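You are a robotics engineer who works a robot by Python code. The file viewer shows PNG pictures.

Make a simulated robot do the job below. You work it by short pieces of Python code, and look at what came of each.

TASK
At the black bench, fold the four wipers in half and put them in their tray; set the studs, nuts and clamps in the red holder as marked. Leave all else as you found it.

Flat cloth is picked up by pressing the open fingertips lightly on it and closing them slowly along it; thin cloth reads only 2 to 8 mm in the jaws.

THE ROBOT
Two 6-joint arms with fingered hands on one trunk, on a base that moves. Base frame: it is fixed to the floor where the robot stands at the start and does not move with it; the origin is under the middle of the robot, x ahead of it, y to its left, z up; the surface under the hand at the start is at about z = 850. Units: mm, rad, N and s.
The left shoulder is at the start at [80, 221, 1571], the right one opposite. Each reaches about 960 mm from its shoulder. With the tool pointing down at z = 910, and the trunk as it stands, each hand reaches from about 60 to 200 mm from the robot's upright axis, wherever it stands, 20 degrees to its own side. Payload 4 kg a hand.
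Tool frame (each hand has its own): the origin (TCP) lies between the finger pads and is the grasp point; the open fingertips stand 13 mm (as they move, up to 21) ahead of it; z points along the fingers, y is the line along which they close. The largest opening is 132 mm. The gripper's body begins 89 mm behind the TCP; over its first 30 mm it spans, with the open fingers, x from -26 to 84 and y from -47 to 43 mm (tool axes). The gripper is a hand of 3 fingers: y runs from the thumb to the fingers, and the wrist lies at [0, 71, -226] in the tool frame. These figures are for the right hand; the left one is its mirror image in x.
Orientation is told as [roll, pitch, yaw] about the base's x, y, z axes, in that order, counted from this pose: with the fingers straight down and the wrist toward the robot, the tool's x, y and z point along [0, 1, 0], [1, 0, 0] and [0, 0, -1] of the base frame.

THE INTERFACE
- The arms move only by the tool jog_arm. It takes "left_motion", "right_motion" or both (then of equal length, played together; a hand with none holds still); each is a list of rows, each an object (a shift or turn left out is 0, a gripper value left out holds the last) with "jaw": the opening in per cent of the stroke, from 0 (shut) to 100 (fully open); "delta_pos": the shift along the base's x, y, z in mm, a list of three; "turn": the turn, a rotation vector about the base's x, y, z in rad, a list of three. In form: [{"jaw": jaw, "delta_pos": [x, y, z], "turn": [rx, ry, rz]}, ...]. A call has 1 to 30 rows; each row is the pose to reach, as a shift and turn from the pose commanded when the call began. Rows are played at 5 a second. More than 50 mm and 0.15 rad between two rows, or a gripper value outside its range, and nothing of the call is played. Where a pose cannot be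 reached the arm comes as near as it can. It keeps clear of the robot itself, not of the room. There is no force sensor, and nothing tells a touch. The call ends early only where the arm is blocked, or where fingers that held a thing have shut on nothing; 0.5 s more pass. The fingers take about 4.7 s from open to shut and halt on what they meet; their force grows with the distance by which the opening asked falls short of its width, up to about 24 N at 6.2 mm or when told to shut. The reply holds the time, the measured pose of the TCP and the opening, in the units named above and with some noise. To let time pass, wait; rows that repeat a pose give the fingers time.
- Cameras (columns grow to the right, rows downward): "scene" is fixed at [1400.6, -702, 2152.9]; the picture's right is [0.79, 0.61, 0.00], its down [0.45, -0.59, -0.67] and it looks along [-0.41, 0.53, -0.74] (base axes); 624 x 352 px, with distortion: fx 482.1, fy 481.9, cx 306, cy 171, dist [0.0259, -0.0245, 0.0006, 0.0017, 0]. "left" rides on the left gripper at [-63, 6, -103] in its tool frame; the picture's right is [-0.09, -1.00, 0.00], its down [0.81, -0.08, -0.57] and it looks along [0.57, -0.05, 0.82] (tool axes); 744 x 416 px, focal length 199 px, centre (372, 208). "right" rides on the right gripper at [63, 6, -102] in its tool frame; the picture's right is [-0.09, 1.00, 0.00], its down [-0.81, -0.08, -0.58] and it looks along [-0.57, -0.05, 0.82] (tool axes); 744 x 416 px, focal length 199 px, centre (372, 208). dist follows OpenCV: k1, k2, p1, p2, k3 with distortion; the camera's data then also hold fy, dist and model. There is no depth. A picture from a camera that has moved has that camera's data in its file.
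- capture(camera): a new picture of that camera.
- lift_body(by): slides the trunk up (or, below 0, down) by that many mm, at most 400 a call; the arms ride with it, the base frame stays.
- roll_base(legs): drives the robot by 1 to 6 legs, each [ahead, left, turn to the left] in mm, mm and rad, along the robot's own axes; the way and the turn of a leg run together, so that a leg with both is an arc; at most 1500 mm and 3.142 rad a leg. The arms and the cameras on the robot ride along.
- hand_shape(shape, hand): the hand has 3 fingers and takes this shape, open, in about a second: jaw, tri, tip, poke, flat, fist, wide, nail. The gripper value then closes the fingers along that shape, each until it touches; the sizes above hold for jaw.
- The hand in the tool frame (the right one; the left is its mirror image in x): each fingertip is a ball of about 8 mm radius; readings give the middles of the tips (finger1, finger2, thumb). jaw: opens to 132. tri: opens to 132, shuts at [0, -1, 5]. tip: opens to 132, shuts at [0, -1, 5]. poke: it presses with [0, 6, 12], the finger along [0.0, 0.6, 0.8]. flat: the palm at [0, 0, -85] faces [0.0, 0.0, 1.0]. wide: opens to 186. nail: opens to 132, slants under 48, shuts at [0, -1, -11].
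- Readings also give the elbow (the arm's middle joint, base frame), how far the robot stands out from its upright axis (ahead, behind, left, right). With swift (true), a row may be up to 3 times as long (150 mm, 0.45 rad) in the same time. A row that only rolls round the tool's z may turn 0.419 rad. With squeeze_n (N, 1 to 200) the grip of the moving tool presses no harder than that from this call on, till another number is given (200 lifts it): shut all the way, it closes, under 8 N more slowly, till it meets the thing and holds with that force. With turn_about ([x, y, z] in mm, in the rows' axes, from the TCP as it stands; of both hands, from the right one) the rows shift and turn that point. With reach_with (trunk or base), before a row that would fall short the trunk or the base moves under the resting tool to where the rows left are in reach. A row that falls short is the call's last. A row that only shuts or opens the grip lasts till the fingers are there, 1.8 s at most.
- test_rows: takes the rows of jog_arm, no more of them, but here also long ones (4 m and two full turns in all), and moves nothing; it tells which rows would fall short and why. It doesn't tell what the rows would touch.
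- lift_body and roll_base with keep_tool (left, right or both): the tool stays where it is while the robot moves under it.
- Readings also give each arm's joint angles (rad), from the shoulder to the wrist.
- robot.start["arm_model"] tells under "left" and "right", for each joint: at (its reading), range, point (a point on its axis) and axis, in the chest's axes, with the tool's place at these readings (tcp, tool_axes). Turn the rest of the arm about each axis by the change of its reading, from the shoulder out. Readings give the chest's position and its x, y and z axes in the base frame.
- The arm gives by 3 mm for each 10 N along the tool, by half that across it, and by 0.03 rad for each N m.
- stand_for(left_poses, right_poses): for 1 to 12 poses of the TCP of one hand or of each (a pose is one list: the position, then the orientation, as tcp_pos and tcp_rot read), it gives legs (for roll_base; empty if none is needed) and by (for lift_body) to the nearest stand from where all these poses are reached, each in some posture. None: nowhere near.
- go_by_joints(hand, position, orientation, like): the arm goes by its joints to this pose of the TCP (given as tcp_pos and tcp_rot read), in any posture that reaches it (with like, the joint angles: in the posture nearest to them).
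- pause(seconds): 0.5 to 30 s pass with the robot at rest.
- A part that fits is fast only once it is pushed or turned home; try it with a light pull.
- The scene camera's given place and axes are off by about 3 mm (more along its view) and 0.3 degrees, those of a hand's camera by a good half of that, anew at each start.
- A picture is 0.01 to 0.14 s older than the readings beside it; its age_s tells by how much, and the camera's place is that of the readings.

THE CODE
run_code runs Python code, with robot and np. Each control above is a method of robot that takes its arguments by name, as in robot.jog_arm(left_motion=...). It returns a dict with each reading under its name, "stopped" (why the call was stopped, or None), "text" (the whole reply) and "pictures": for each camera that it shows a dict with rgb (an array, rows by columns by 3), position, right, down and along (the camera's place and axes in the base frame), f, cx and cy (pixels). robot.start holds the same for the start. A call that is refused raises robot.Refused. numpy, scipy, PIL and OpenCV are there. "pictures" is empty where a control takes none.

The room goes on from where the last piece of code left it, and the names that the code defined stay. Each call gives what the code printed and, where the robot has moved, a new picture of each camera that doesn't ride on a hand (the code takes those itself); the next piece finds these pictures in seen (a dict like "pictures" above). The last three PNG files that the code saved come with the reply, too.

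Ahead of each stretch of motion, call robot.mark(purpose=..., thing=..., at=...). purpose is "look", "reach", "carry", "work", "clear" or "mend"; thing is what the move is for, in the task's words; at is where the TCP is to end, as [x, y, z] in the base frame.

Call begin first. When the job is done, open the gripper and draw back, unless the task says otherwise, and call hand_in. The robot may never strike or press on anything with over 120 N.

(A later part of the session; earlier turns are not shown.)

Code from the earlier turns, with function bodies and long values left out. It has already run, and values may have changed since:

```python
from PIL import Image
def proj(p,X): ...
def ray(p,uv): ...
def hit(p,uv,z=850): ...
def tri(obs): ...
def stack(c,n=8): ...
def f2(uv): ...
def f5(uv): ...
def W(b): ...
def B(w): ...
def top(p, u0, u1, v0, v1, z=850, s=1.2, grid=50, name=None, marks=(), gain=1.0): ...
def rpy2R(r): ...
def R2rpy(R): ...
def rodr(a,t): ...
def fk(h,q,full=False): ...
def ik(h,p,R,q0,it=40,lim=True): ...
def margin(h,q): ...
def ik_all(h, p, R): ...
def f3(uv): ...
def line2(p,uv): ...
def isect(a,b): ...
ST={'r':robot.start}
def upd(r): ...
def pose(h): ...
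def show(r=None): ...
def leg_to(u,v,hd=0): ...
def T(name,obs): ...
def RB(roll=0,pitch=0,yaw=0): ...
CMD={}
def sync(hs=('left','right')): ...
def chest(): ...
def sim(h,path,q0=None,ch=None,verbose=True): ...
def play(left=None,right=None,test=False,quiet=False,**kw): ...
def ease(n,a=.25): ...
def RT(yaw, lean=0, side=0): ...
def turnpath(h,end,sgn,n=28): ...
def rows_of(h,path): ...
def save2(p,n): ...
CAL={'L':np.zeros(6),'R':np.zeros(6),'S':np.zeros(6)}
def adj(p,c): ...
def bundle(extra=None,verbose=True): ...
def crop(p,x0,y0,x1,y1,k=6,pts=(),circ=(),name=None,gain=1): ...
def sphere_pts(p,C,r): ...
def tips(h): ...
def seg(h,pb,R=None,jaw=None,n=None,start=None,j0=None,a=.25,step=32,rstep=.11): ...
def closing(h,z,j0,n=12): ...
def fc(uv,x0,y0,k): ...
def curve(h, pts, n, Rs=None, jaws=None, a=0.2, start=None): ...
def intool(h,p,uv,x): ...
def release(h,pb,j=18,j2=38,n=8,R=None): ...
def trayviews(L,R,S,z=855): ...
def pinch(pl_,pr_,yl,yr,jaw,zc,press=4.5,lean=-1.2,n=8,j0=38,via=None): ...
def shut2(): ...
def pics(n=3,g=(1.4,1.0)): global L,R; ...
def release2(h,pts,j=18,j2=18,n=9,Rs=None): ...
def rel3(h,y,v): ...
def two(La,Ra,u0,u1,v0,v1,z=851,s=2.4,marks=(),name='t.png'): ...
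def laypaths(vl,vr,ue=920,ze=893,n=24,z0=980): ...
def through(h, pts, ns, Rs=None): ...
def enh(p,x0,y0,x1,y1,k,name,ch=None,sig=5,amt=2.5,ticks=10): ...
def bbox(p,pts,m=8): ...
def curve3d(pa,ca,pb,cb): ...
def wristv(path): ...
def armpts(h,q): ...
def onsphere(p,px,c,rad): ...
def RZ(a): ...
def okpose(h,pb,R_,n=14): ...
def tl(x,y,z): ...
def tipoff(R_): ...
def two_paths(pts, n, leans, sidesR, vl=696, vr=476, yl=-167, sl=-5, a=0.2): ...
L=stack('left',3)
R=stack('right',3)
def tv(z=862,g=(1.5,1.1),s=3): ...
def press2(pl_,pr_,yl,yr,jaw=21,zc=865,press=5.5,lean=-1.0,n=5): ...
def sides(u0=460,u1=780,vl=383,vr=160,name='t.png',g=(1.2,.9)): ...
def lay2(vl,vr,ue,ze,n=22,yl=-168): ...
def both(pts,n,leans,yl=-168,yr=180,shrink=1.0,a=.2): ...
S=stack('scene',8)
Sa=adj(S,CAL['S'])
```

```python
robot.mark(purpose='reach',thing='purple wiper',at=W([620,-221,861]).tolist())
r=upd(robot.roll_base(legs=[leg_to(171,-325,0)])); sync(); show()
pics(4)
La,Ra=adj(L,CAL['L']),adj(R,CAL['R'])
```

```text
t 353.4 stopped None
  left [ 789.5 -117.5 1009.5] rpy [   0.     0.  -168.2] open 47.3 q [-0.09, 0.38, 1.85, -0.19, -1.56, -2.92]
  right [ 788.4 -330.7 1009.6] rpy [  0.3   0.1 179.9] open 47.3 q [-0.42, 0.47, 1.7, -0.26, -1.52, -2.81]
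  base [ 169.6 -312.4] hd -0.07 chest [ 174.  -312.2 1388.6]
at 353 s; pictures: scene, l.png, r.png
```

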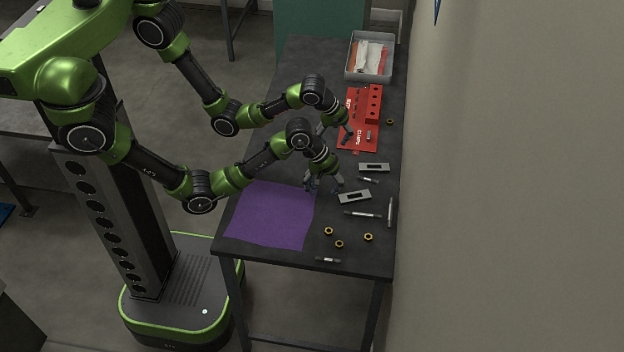

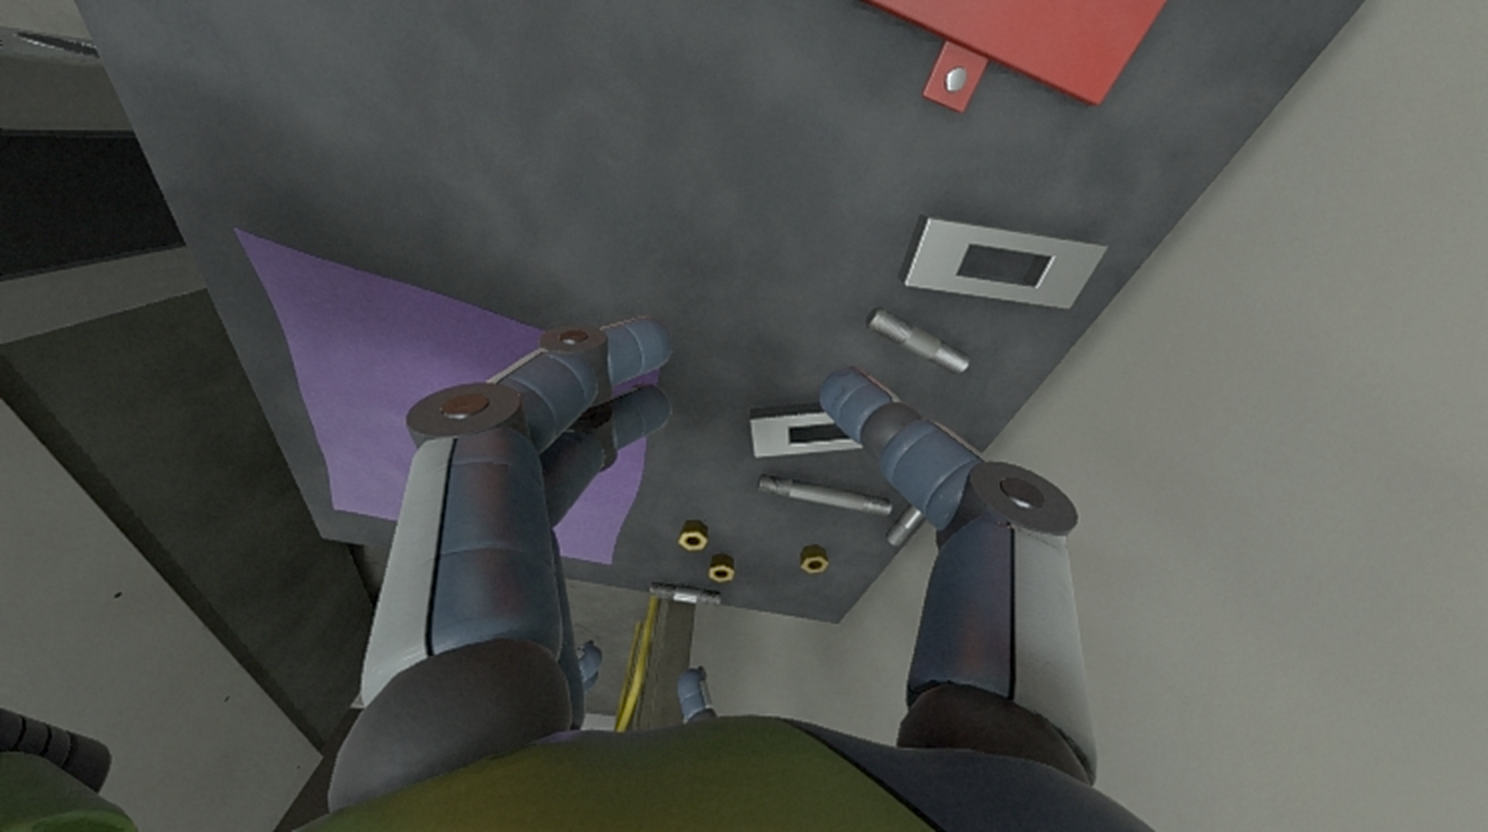

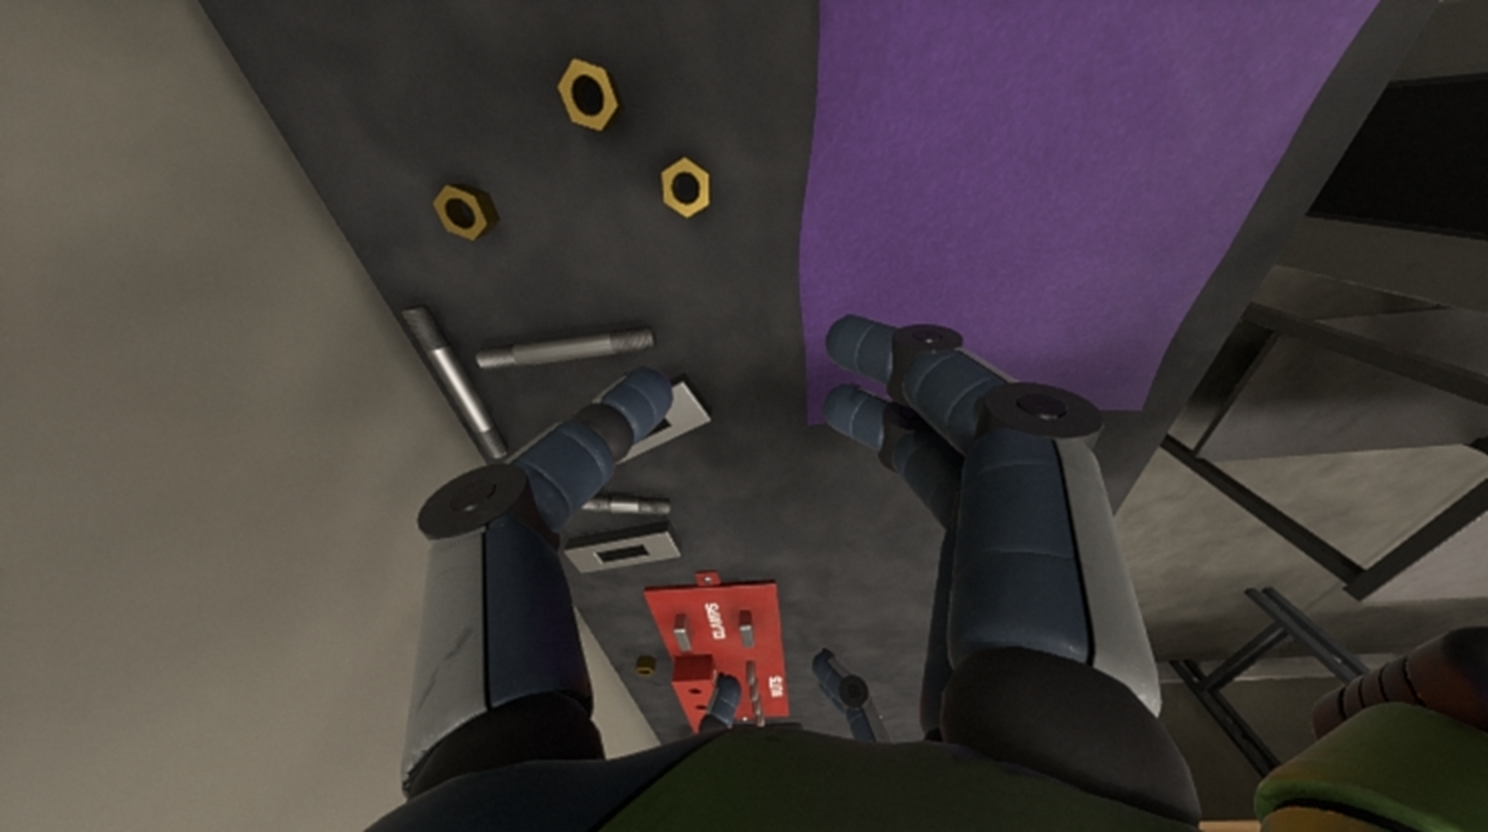

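```python
L8=stack('left',10);R8=stack('right',10)
La,Ra=adj(L8,CAL['L']),adj(R8,CAL['R'])
a=top(La,460,1040,-520,0,z=851,s=1.6,grid=50,gain=1.2);b=top(Ra,460,1040,-520,0,z=851,s=1.6,grid=50)
I=Image.new('RGB',(a.width*2,a.height));I.paste(a,(0,0));I.paste(b,(a.width,0));I.save('t.png')
pl=curve('left',[[700,-190,985],[622,-222,950]],9,Rs=[RT(-168,-.5),RT(-168,-1)]); pr=curve('right',[[700,-408,985],[618,-438,950]],9,Rs=[RT(180,-.5),RT(180,-1)])
sim('left',pl+seg('left',[622,-222,860],start=pl[-1][:2]));sim('right',pr+seg('right',[618,-438,860],start=pr[-1][:2]))
```

```text
left err 0.0000 maxstep 0.08 margins [1.43, 1.06, 0.39, 2.46, 0.39, 0.1] end [-0.44, -0.09, 1.99, -0.4, -1.35, -2.52] min|j6| 1.35
right err 0.0000 maxstep 0.08 margins [1.47, 1.0, 0.33, 2.61, 0.43, 0.1] end [-0.31, -0.15, 2.05, -0.2, -1.25, -2.83] min|j6| 1.25
at 353 s; pictures: t.png
```

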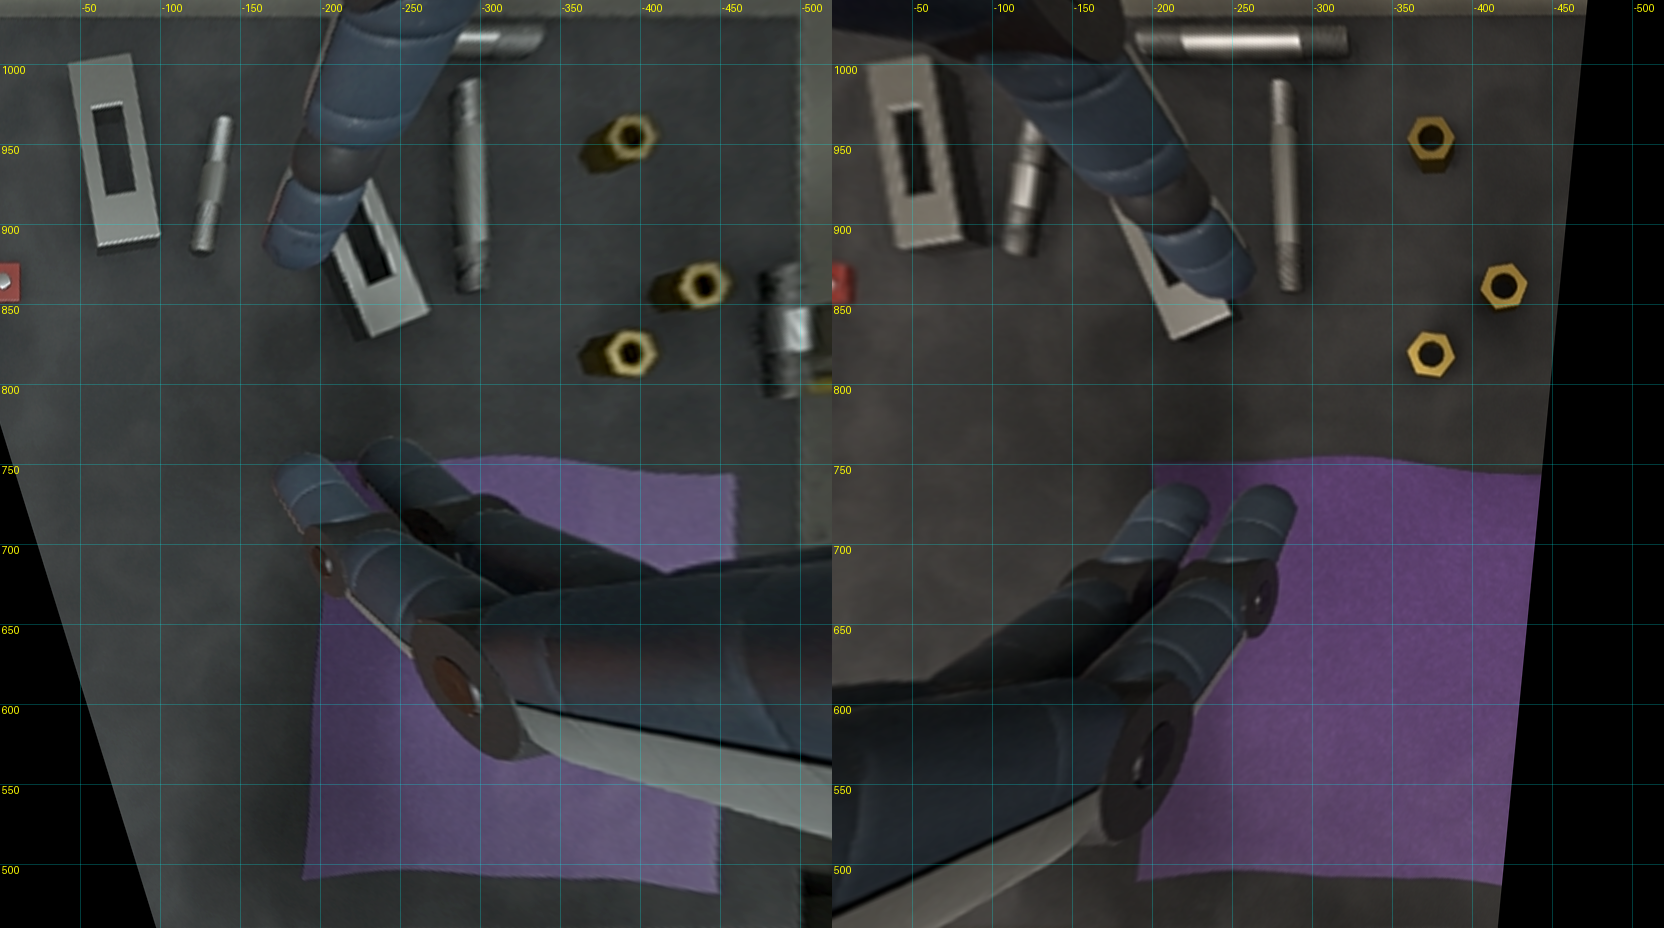

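```python
PL,PR=[617.5,-222.5],[608.5,-437.5]
RL_,RR_=RT(-168,-1),RT(180,-1)
def down(h,P,R_,via):
    a=curve(h,[via,[P[0]+8,P[1]+3,925],[P[0],P[1],874]],13,Rs=[R_]*3,jaws=[36]*4)
    return a+[(W([P[0],P[1],z]),R_,36) for z in (866,862,860.3)]
pl=down('left',PL,RL_,[680,-188,978]); pr=down('right',PR,RR_,[675,-402,978])
sim('left',pl);sim('right',pr)
for P,R_,h in((PL,RL_,'left'),(PR,RR_,'right')):
    print([B(W([*P,860])+R_@np.array(t)).round(1).tolist() for t in ST['r'][h+'_fingertips']])
robot.mark(purpose='reach',thing='purple wiper',at=W([*PL,860.3]).tolist())
r=play(pl,pr); print(r['left_fingertips'],r['right_fingertips'])
pics(3)
```

```text
left err 0.0001 maxstep 0.06 margins [1.42, 1.05, 0.43, 2.46, 0.39, 0.1] end [-0.44, -0.1, 2.0, -0.41, -1.35, -2.51] min|j6| 1.35
right err 0.0001 maxstep 0.08 margins [1.46, 0.98, 0.37, 2.6, 0.41, 0.13] end [-0.32, -0.17, 2.07, -0.21, -1.25, -2.82] min|j6| 1.25
[[584.7, -217.7, 854.6], [589.2, -241.1, 854.9], [650.0, -216.2, 855.4]]
[[576.9, -450.2, 855.1], [576.7, -425.7, 855.1], [641.5, -437.7, 855.2]]
t 356.9 stopped None
  left [ 617.2 -224.3  865. ] rpy [  -0.1   -0.4 -168.3] open 47.9 q [-0.45, -0.11, 2.02, -0.41, -1.35, -2.51]
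  right [ 608.2 -439.3  864.4] rpy [ -0.2  -0.6 179.8] open 47.6 q [-0.32, -0.18, 2.09, -0.21, -1.25, -2.82]
  base [ 169.6 -312.4] hd -0.07 chest [ 169.6 -314.1 1389.1]
[[-12.0, 30.7, 4.7], [12.3, 31.5, 5.6], [0.6, -33.2, 4.0]] [[13.3, 31.8, 5.1], [-11.8, 31.7, 5.5], [0.2, -33.1, 4.2]]
at 357 s; pictures: scene, l.png, r.png
```

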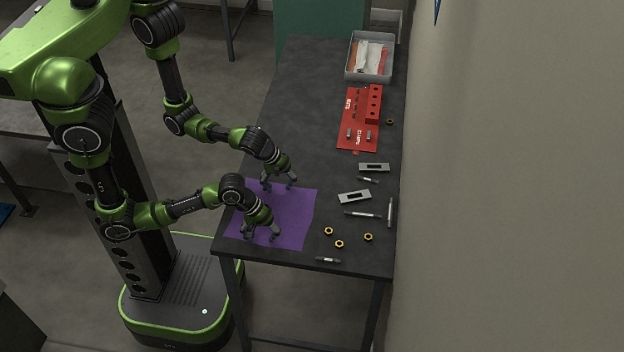

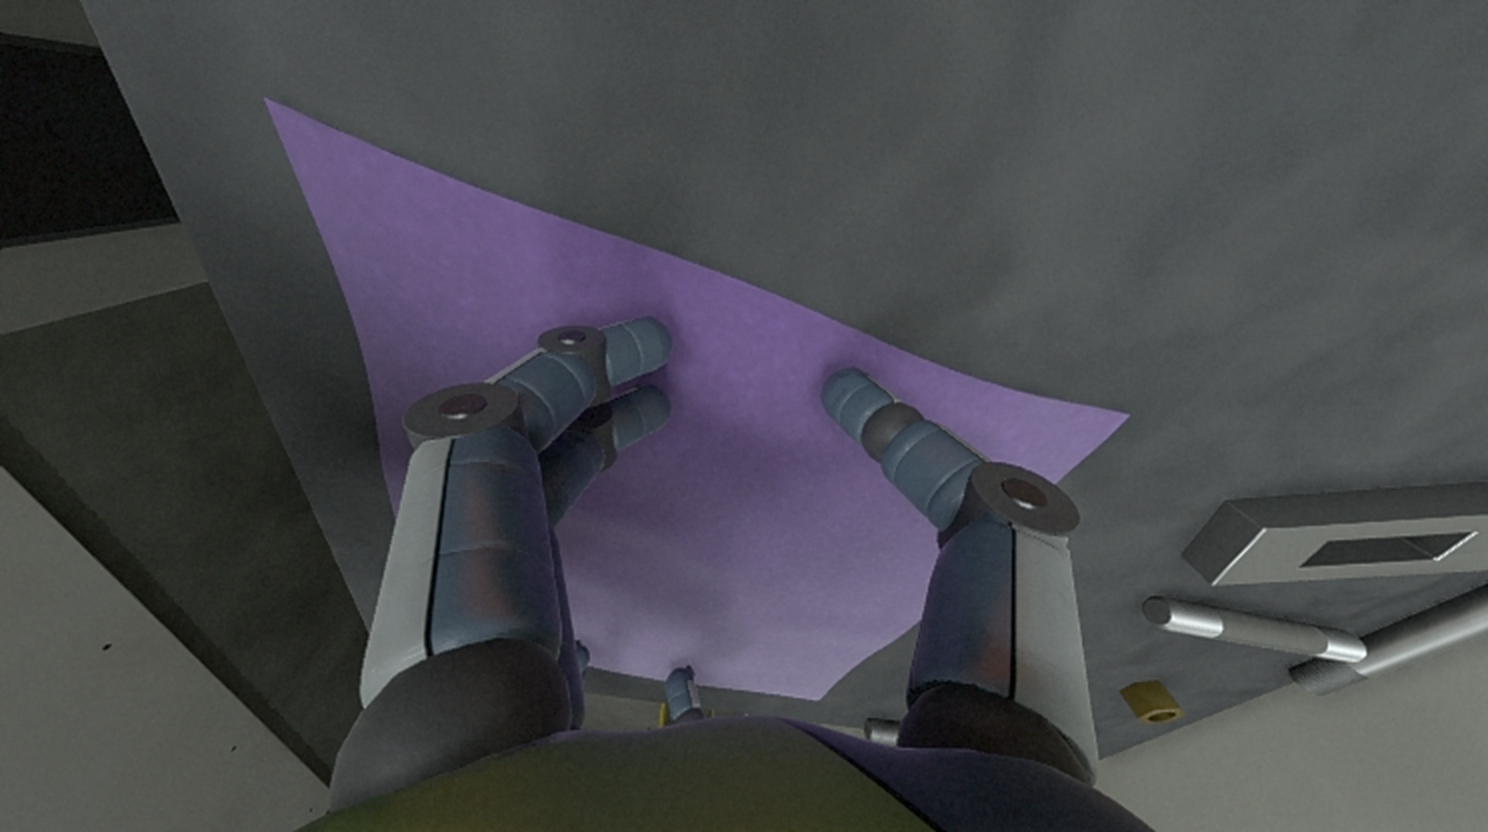

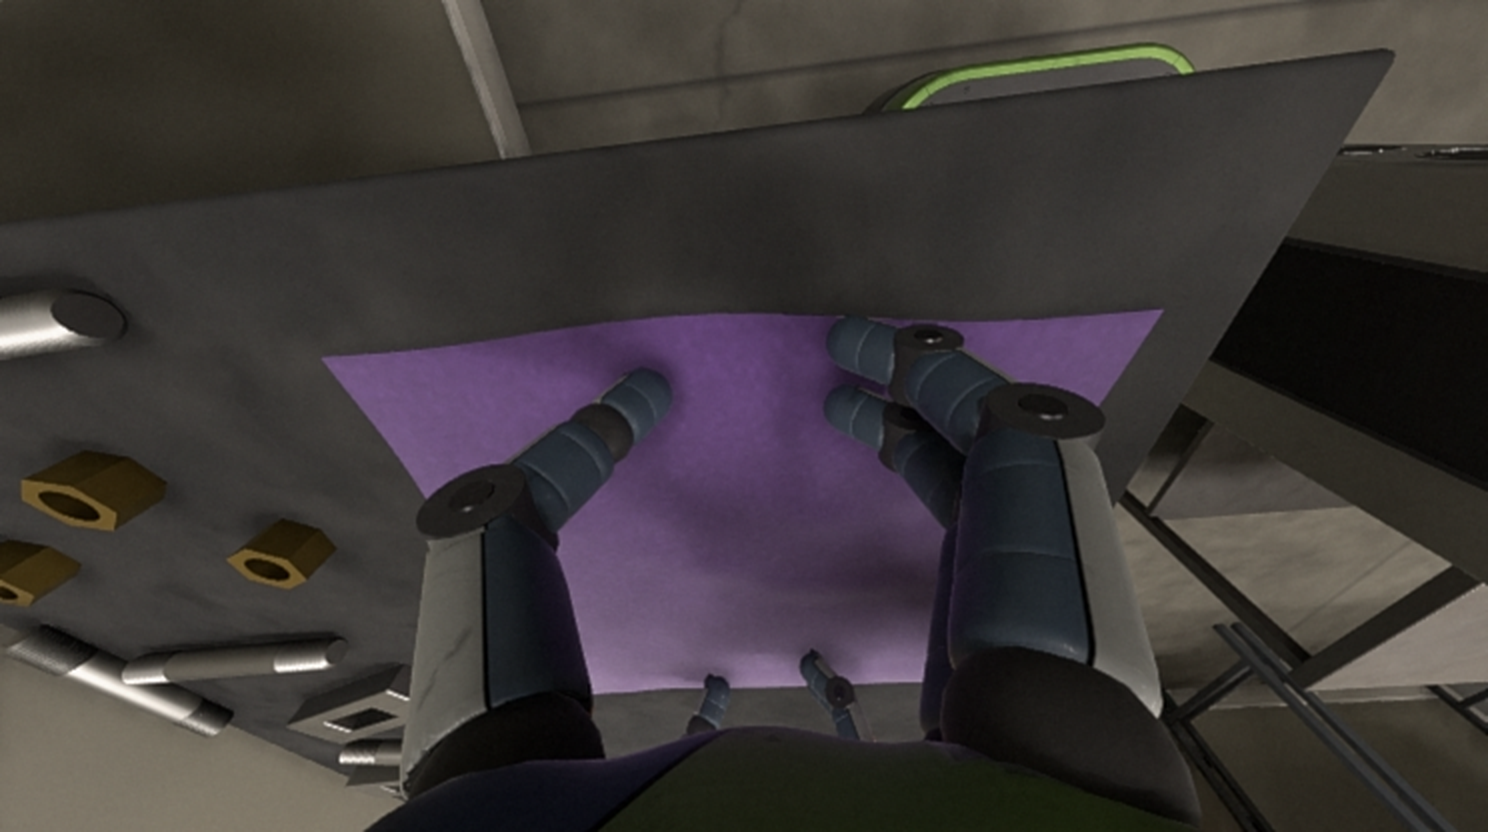

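```python
L9=stack('left',6);R9=stack('right',6)
robot.mark(purpose='work',thing='fold purple wiper in half',at=W([*PL,860.3]).tolist())
r=play([(*CMD['left'],0)],[(*CMD['right'],0)]); print(r['left_fingertips'],r['right_fingertips'])
pics(3)
```

```text
t 359.2 stopped None
  left [ 617.5 -224.7  862.4] rpy [  -0.1   -0.7 -168.3] open 15.6 q [-0.45, -0.11, 2.01, -0.41, -1.35, -2.51]
  right [ 608.2 -439.3  862.7] rpy [ -0.3  -0.9 179.8] open 13.6 q [-0.32, -0.18, 2.09, -0.21, -1.25, -2.82]
  base [ 169.6 -312.5] hd -0.07 chest [ 170.8 -314.2 1388.8]
[[-12.3, 8.5, 1.6], [12.2, 3.6, 1.3], [-0.3, -8.0, -2.6]] [[11.6, 6.1, 0.2], [-11.6, 2.8, 2.1], [-0.4, -7.5, -0.3]]
at 360 s; pictures: scene, l.png, r.png
```

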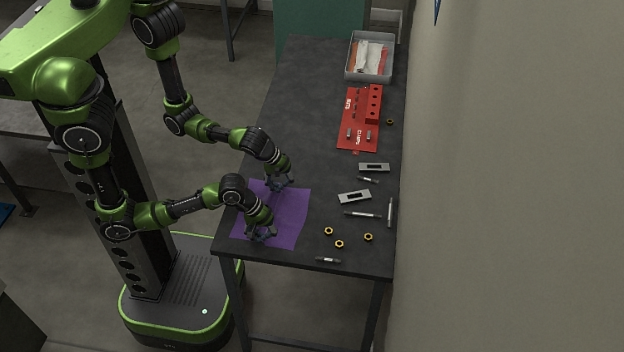

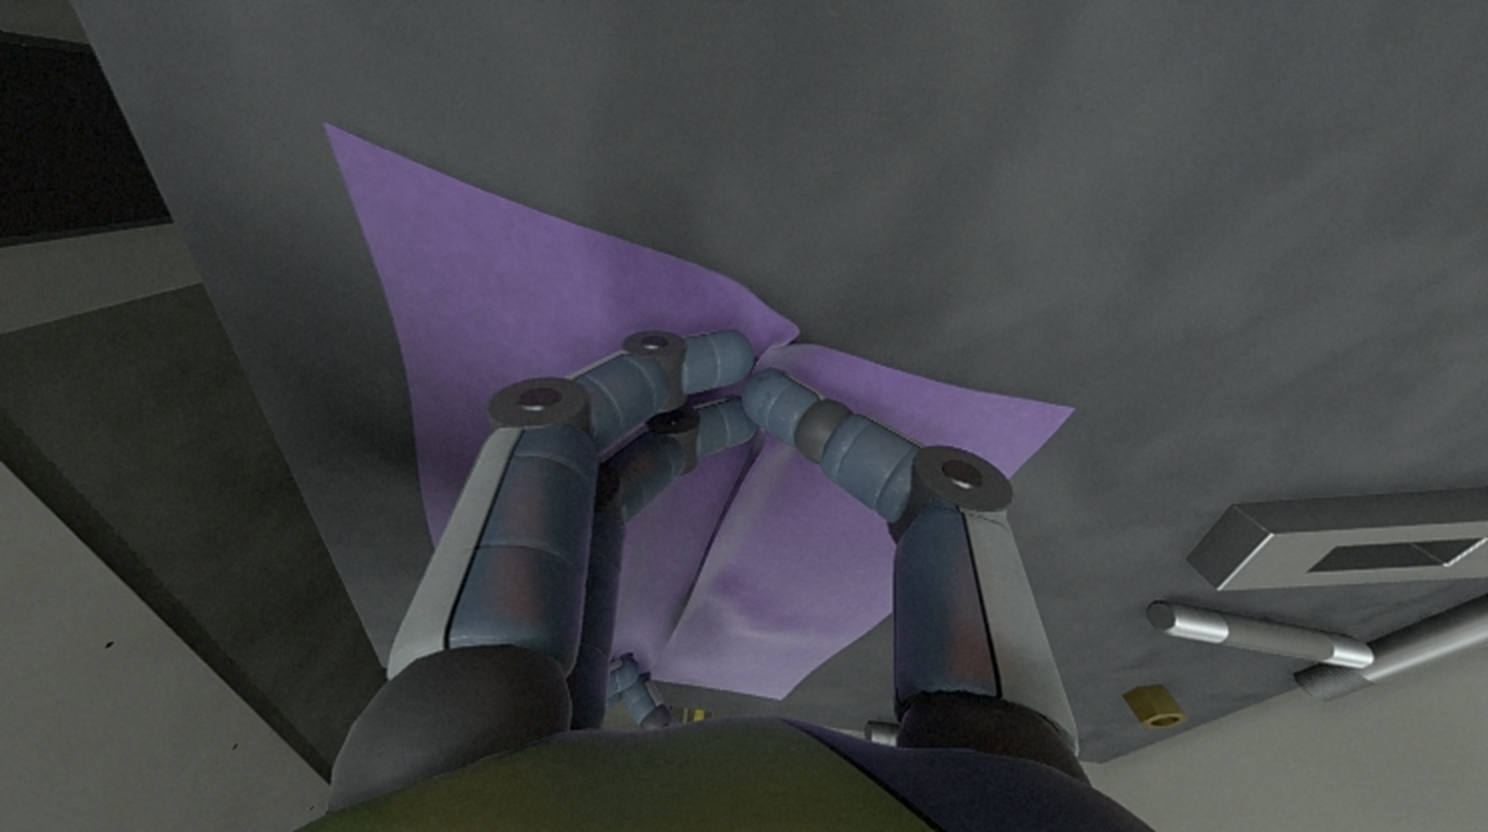

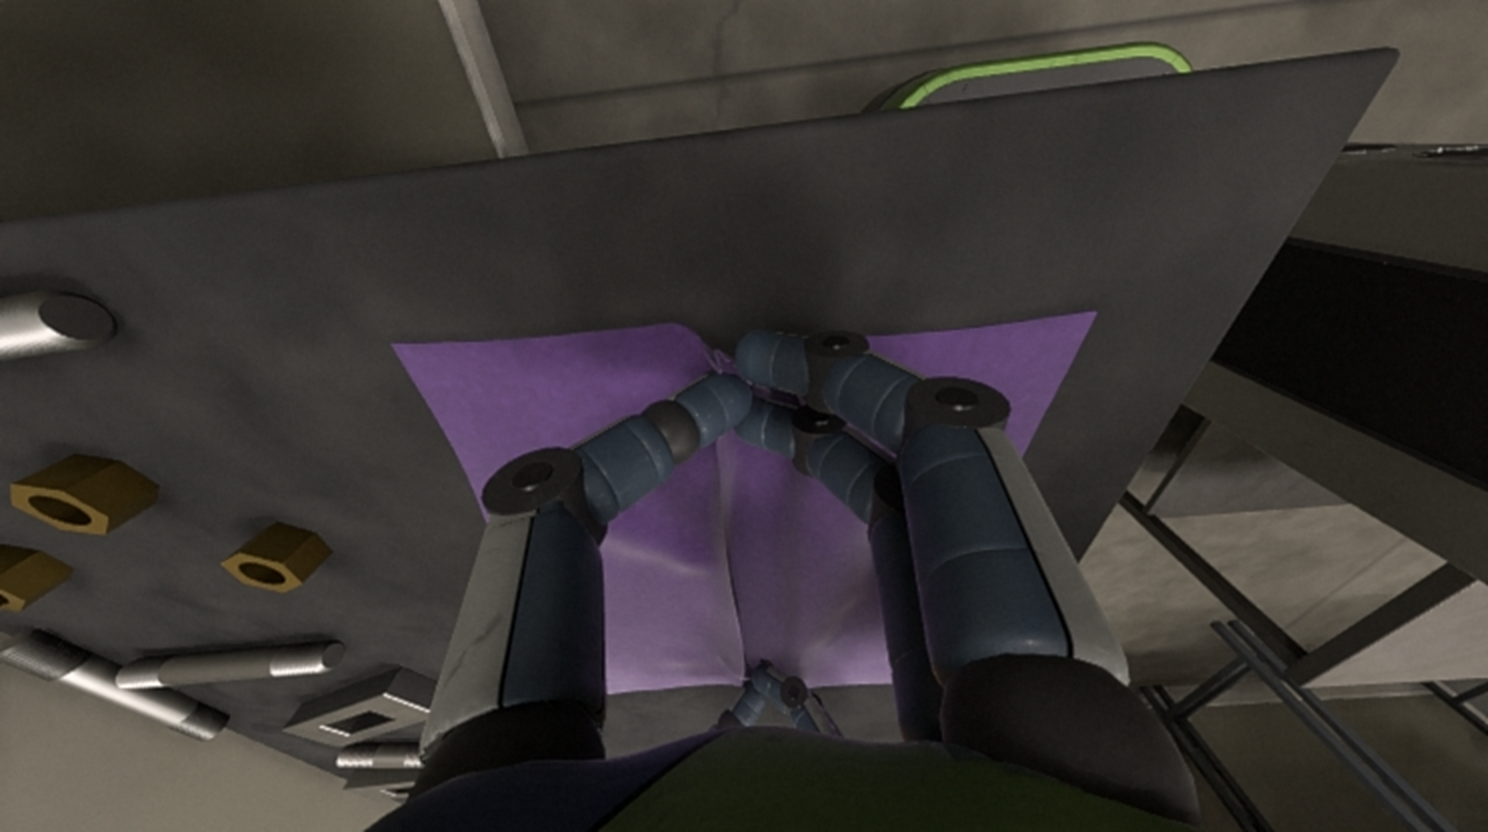

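```python
L=stack('left',8);R=stack('right',8)
enh(L,310,130,470,260,7,'l.png');enh(R,290,130,450,260,7,'r.png')
La,Ra=adj(L,CAL['L']),adj(R,CAL['R']); sides(460,780,-222,-438)
```

```text
at 360 s; pictures: l.png, r.png, t.png
```

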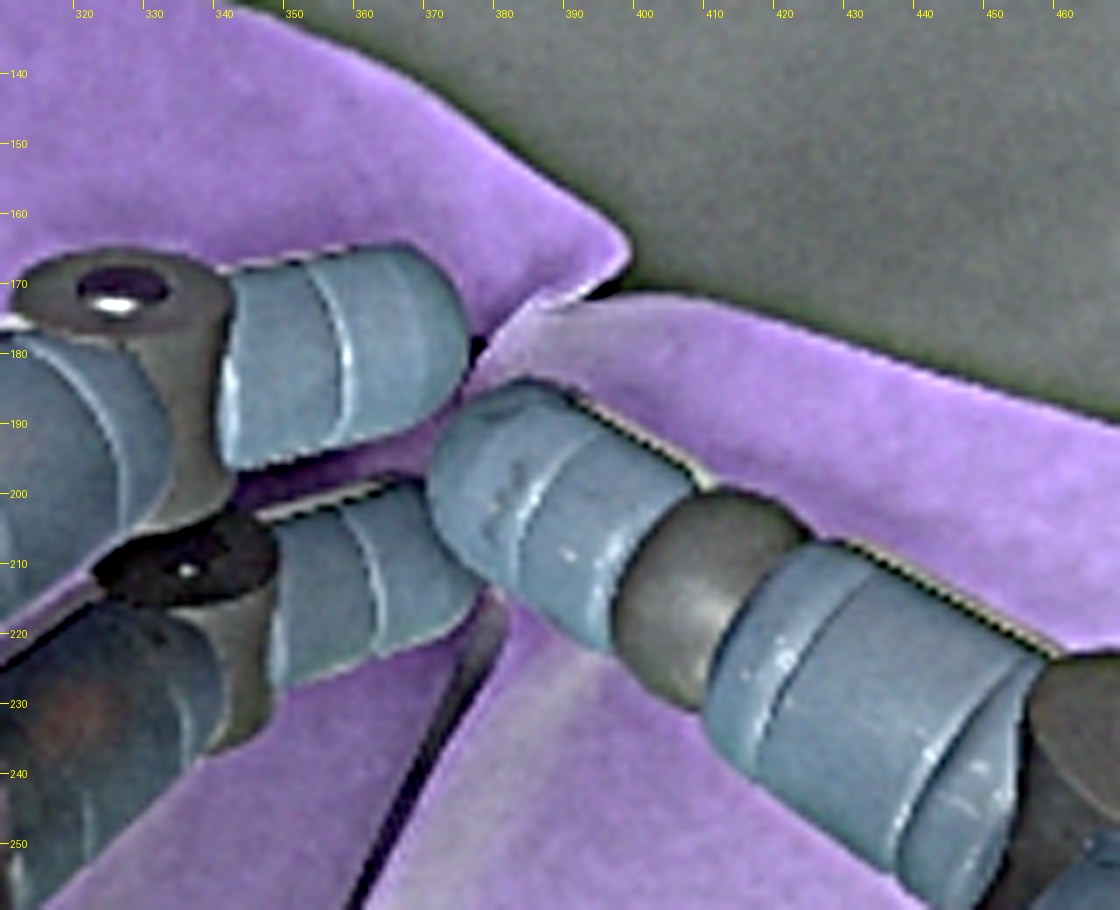

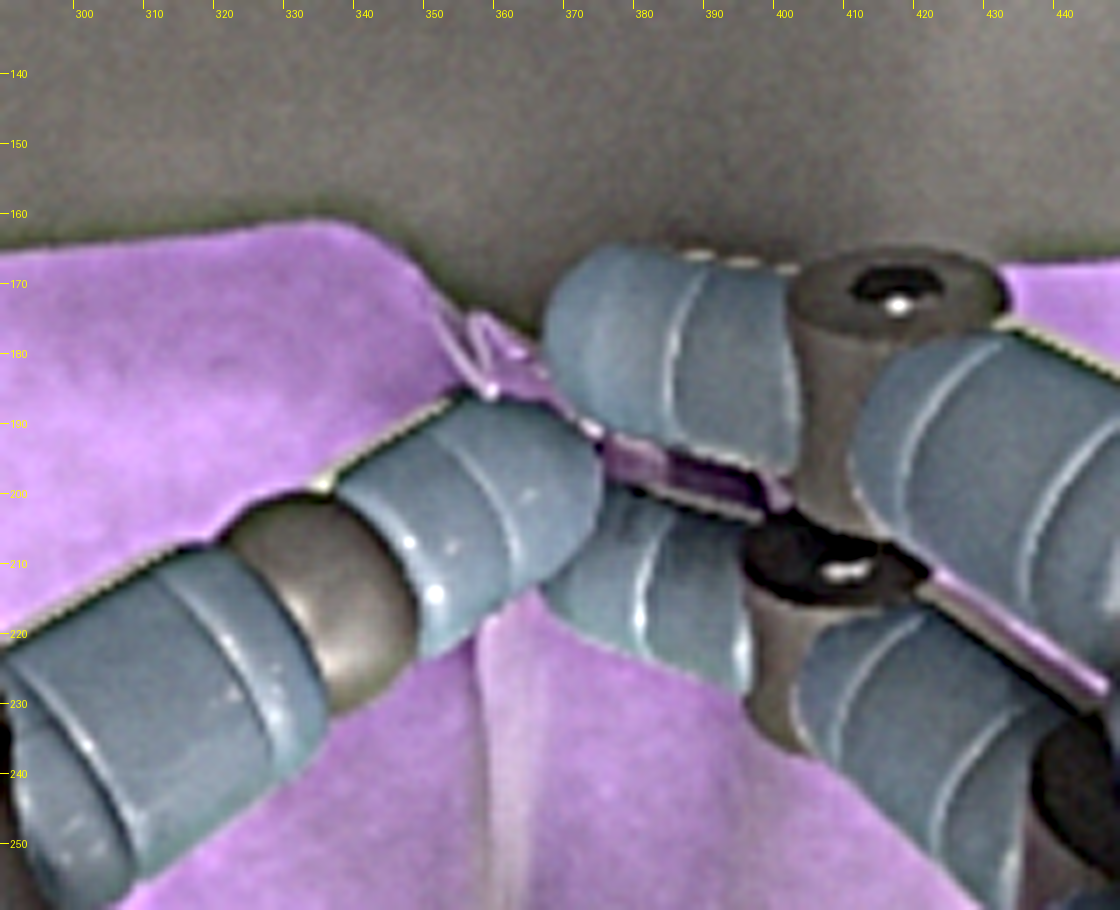

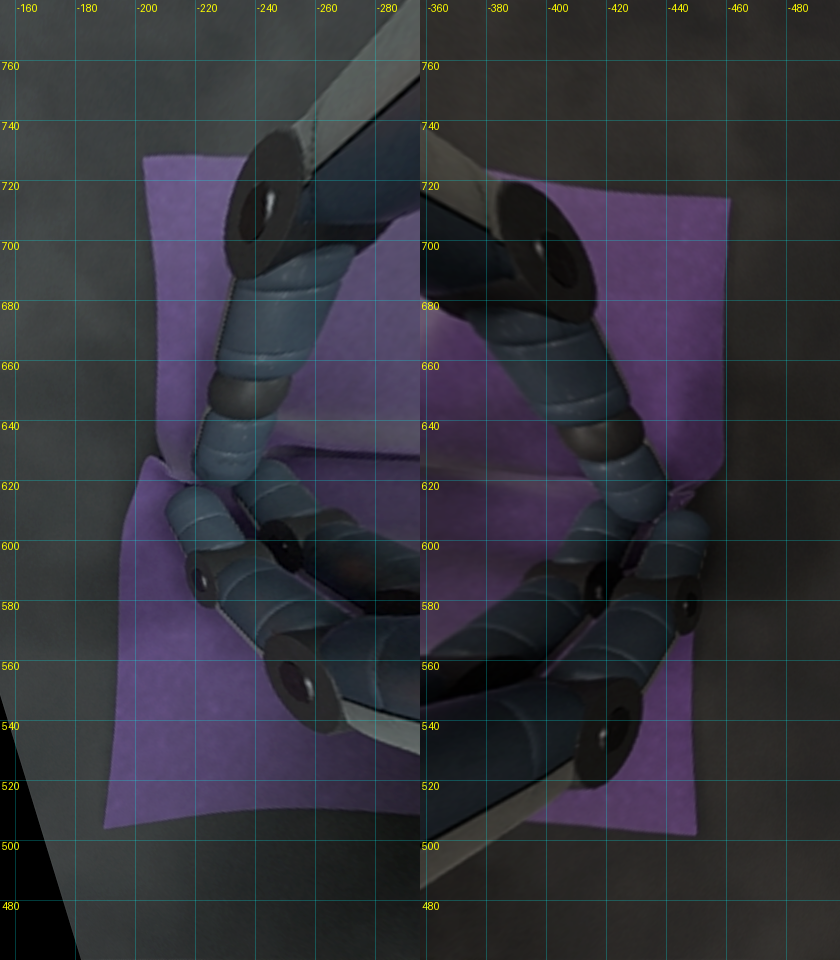

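```python
robot.mark(purpose='carry',thing='purple wiper',at=W([640,-222,1010]).tolist())
def up(h,dz,lean_yaw):
    p,R_=CMD[h]; return [(p+np.array([0,0,d]),R_,0) for d in dz]
r=play(up('left',[5,13,25,40],0),up('right',[5,13,25,40],0)); print(r['left_fingertips'],r['right_fingertips'])
pics(3)
```

```text
t 361.0 stopped None
  left [ 617.1 -223.9  901.1] rpy [  -0.1   -0.8 -168.3] open 2.4 q [-0.45, -0.08, 2.1, -0.4, -1.46, -2.56]
  right [ 608.4 -438.9  900.6] rpy [ -0.2  -1.  179.9] open 2.4 q [-0.32, -0.15, 2.17, -0.2, -1.37, -2.85]
  base [ 169.6 -312.5] hd -0.07 chest [ 171.9 -314.4 1388.6]
[[-12.3, 2.0, 0.9], [12.1, -1.5, 3.1], [0.5, -2.8, -0.7]] [[12.2, 2.4, 1.3], [-11.9, -2.8, 2.7], [-0.7, -3.4, -1.1]]
at 361 s; pictures: scene, l.png, r.png
```

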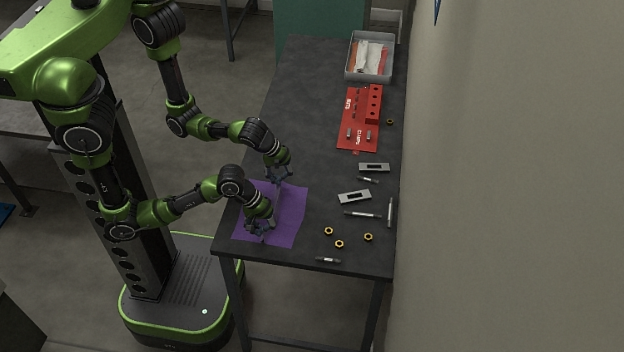

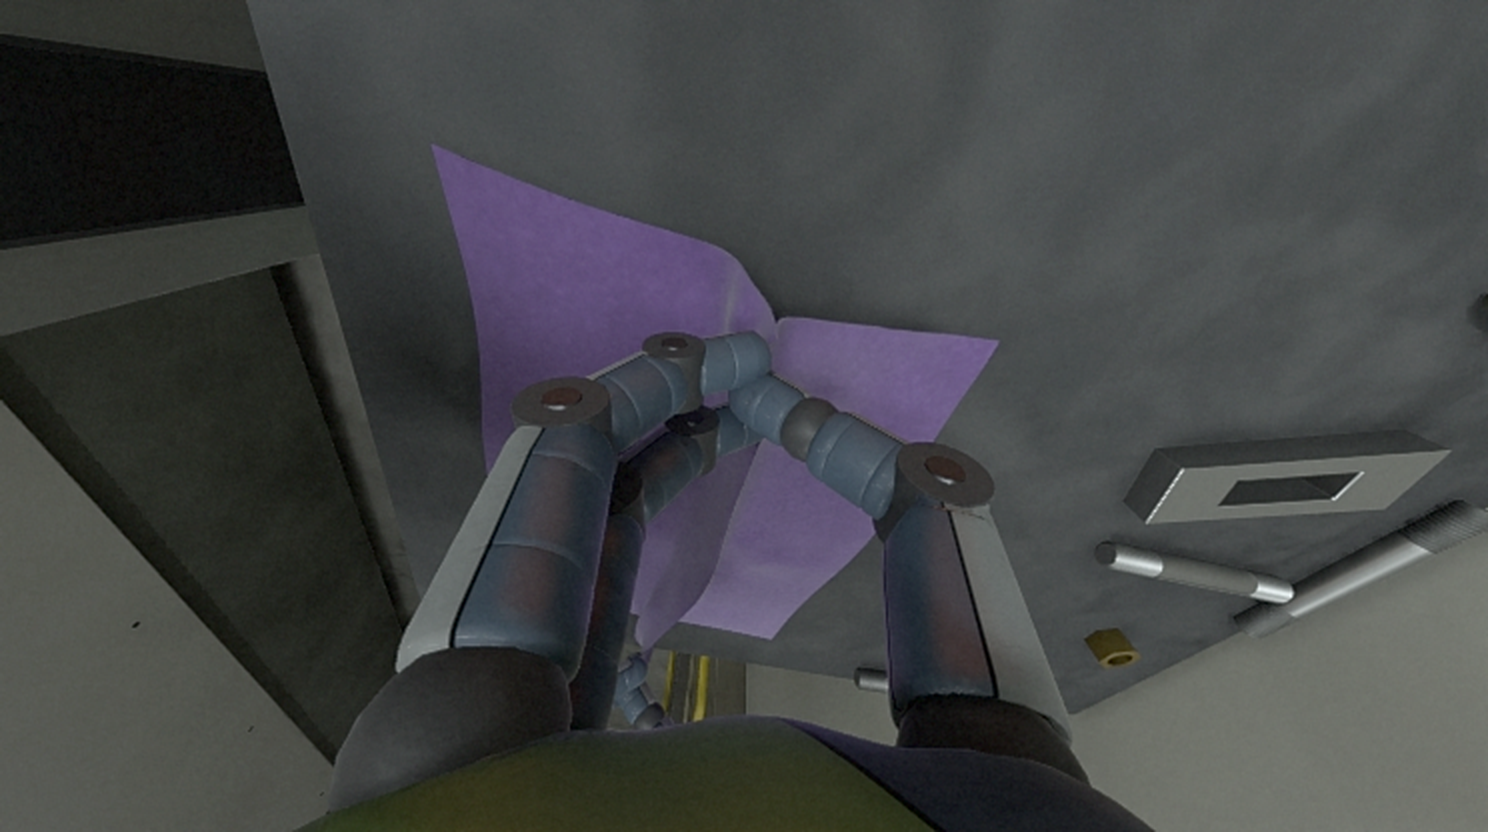

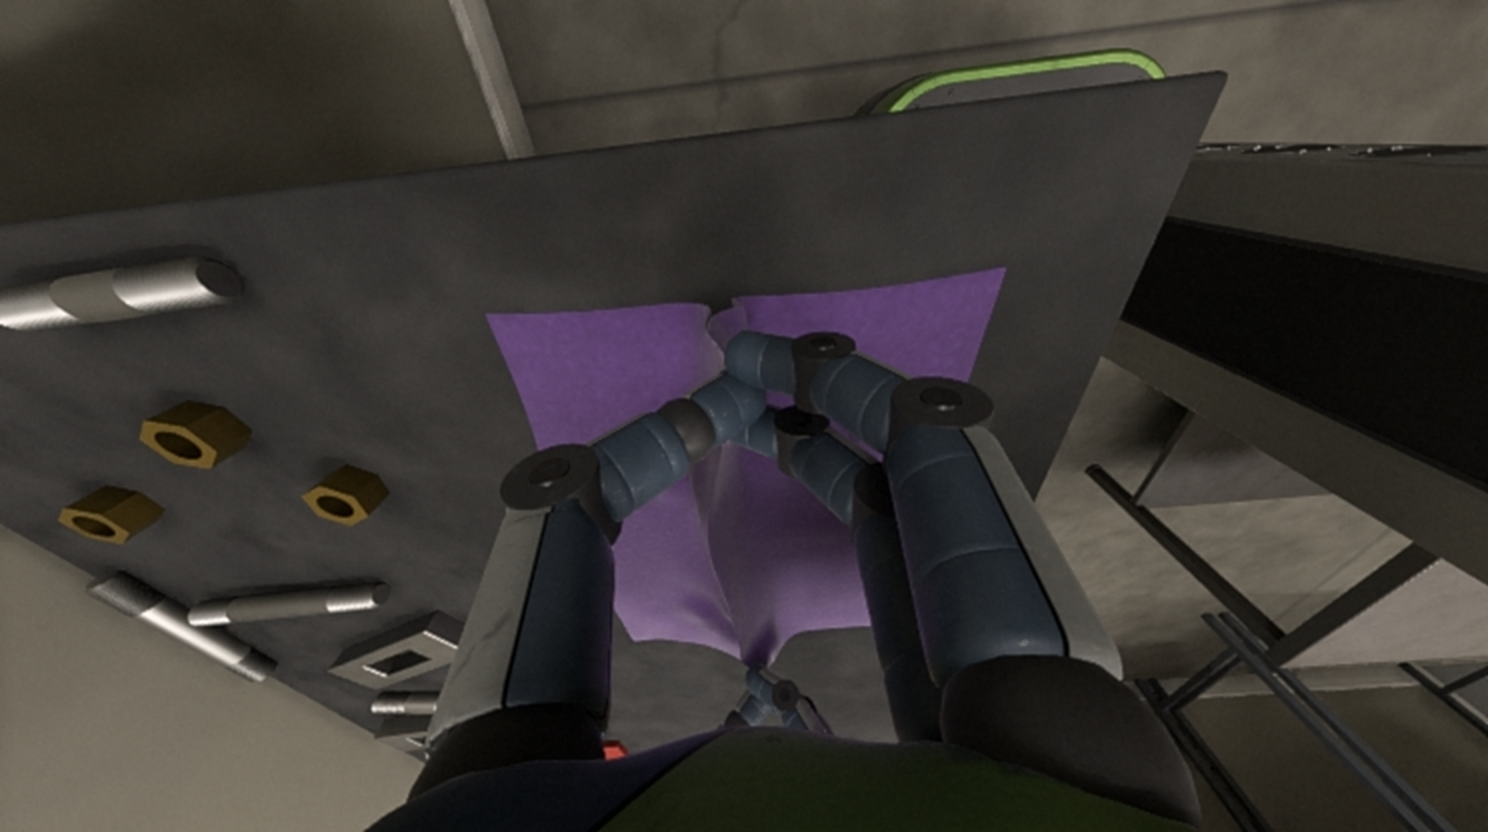

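```python
pL,pR=B(CMD['left'][0]),B(CMD['right'][0]); m=(pL+pR)/2; print(m,np.linalg.norm(pL-pR))
pl,pr=both([[m[0]+1,m[1]+1,960],[635,m[1]+25,1003],[715,-216,1030]],16,[-1,2,6])
sim('left',pl);sim('right',pr)
print(np.round([B(p[0]) for p in pl],0))
```

```text
[ 613.  -330.   900.3] 215.188289644209
left err 0.0000 maxstep 0.05 margins [1.43, 1.09, 0.29, 2.47, 0.33, 0.07] end [-0.07, 0.2, 2.17, -0.19, -1.59, -2.93] min|j6| 1.47
right err 0.0000 maxstep 0.05 margins [1.35, 1.02, 0.28, 2.5, 0.36, 0.12] end [-0.52, 0.32, 1.99, -0.36, -1.58, -2.77] min|j6| 1.39
[[ 617. -223.  906.]
 [ 616. -223.  917.]
 [ 616. -222.  934.]
 [ 616. -222.  950.]
 [ 616. -221.  966.]
 [ 621. -215.  982.]
 [ 629. -205.  996.]
 [ 637. -195. 1005.]
 [ 646. -185. 1011.]
 [ 656. -175. 1016.]
 [ 666. -163. 1021.]
 [ 678. -150. 1025.]
 [ 690. -136. 1028.]
 [ 702. -123. 1029.]
 [ 711. -114. 1030.]
 [ 715. -109. 1030.]]
at 361 s; pictures: none, as the robot has not moved
```

```python
pl,pr=both([[m[0]+1,m[1]+1,960],[635,m[1]+25,1003],[715,-216,1030]],16,[-1,2,6],yl=-167)
robot.mark(purpose='carry',thing='purple wiper',at=pl[-1][0].tolist())
r=play(pl,pr); print(r['left_fingertips'],r['right_fingertips'])
pics(3)
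```

```text
STOPPED stopped in row 1 (right hand): the held thing left the tool; the commanded pose is now the measured one
t 361.9 stopped stopped in row 1 (right hand): the held thing left the tool; the commanded pose is now the measured one
  left [ 617.  -224.   904.3] rpy [  -0.1   -0.8 -168.3] open 0.3 q [-0.45, -0.08, 2.11, -0.4, -1.47, -2.56]
  right [ 608.2 -439.4  904.1] rpy [ -0.2  -1.  179.9] open 0.0 q [-0.32, -0.15, 2.18, -0.2, -1.38, -2.85]
  base [ 169.6 -312.4] hd -0.07 chest [ 171.9 -314.4 1388.7]
[[-12.3, 2.0, 0.9], [12.1, -1.5, 3.1], [0.5, -2.8, -0.7]] [[12.3, 3.8, 4.8], [-12.1, 2.7, 4.9], [0.0, -5.5, 3.3]]
at 362 s; pictures: scene, l.png, r.png
```

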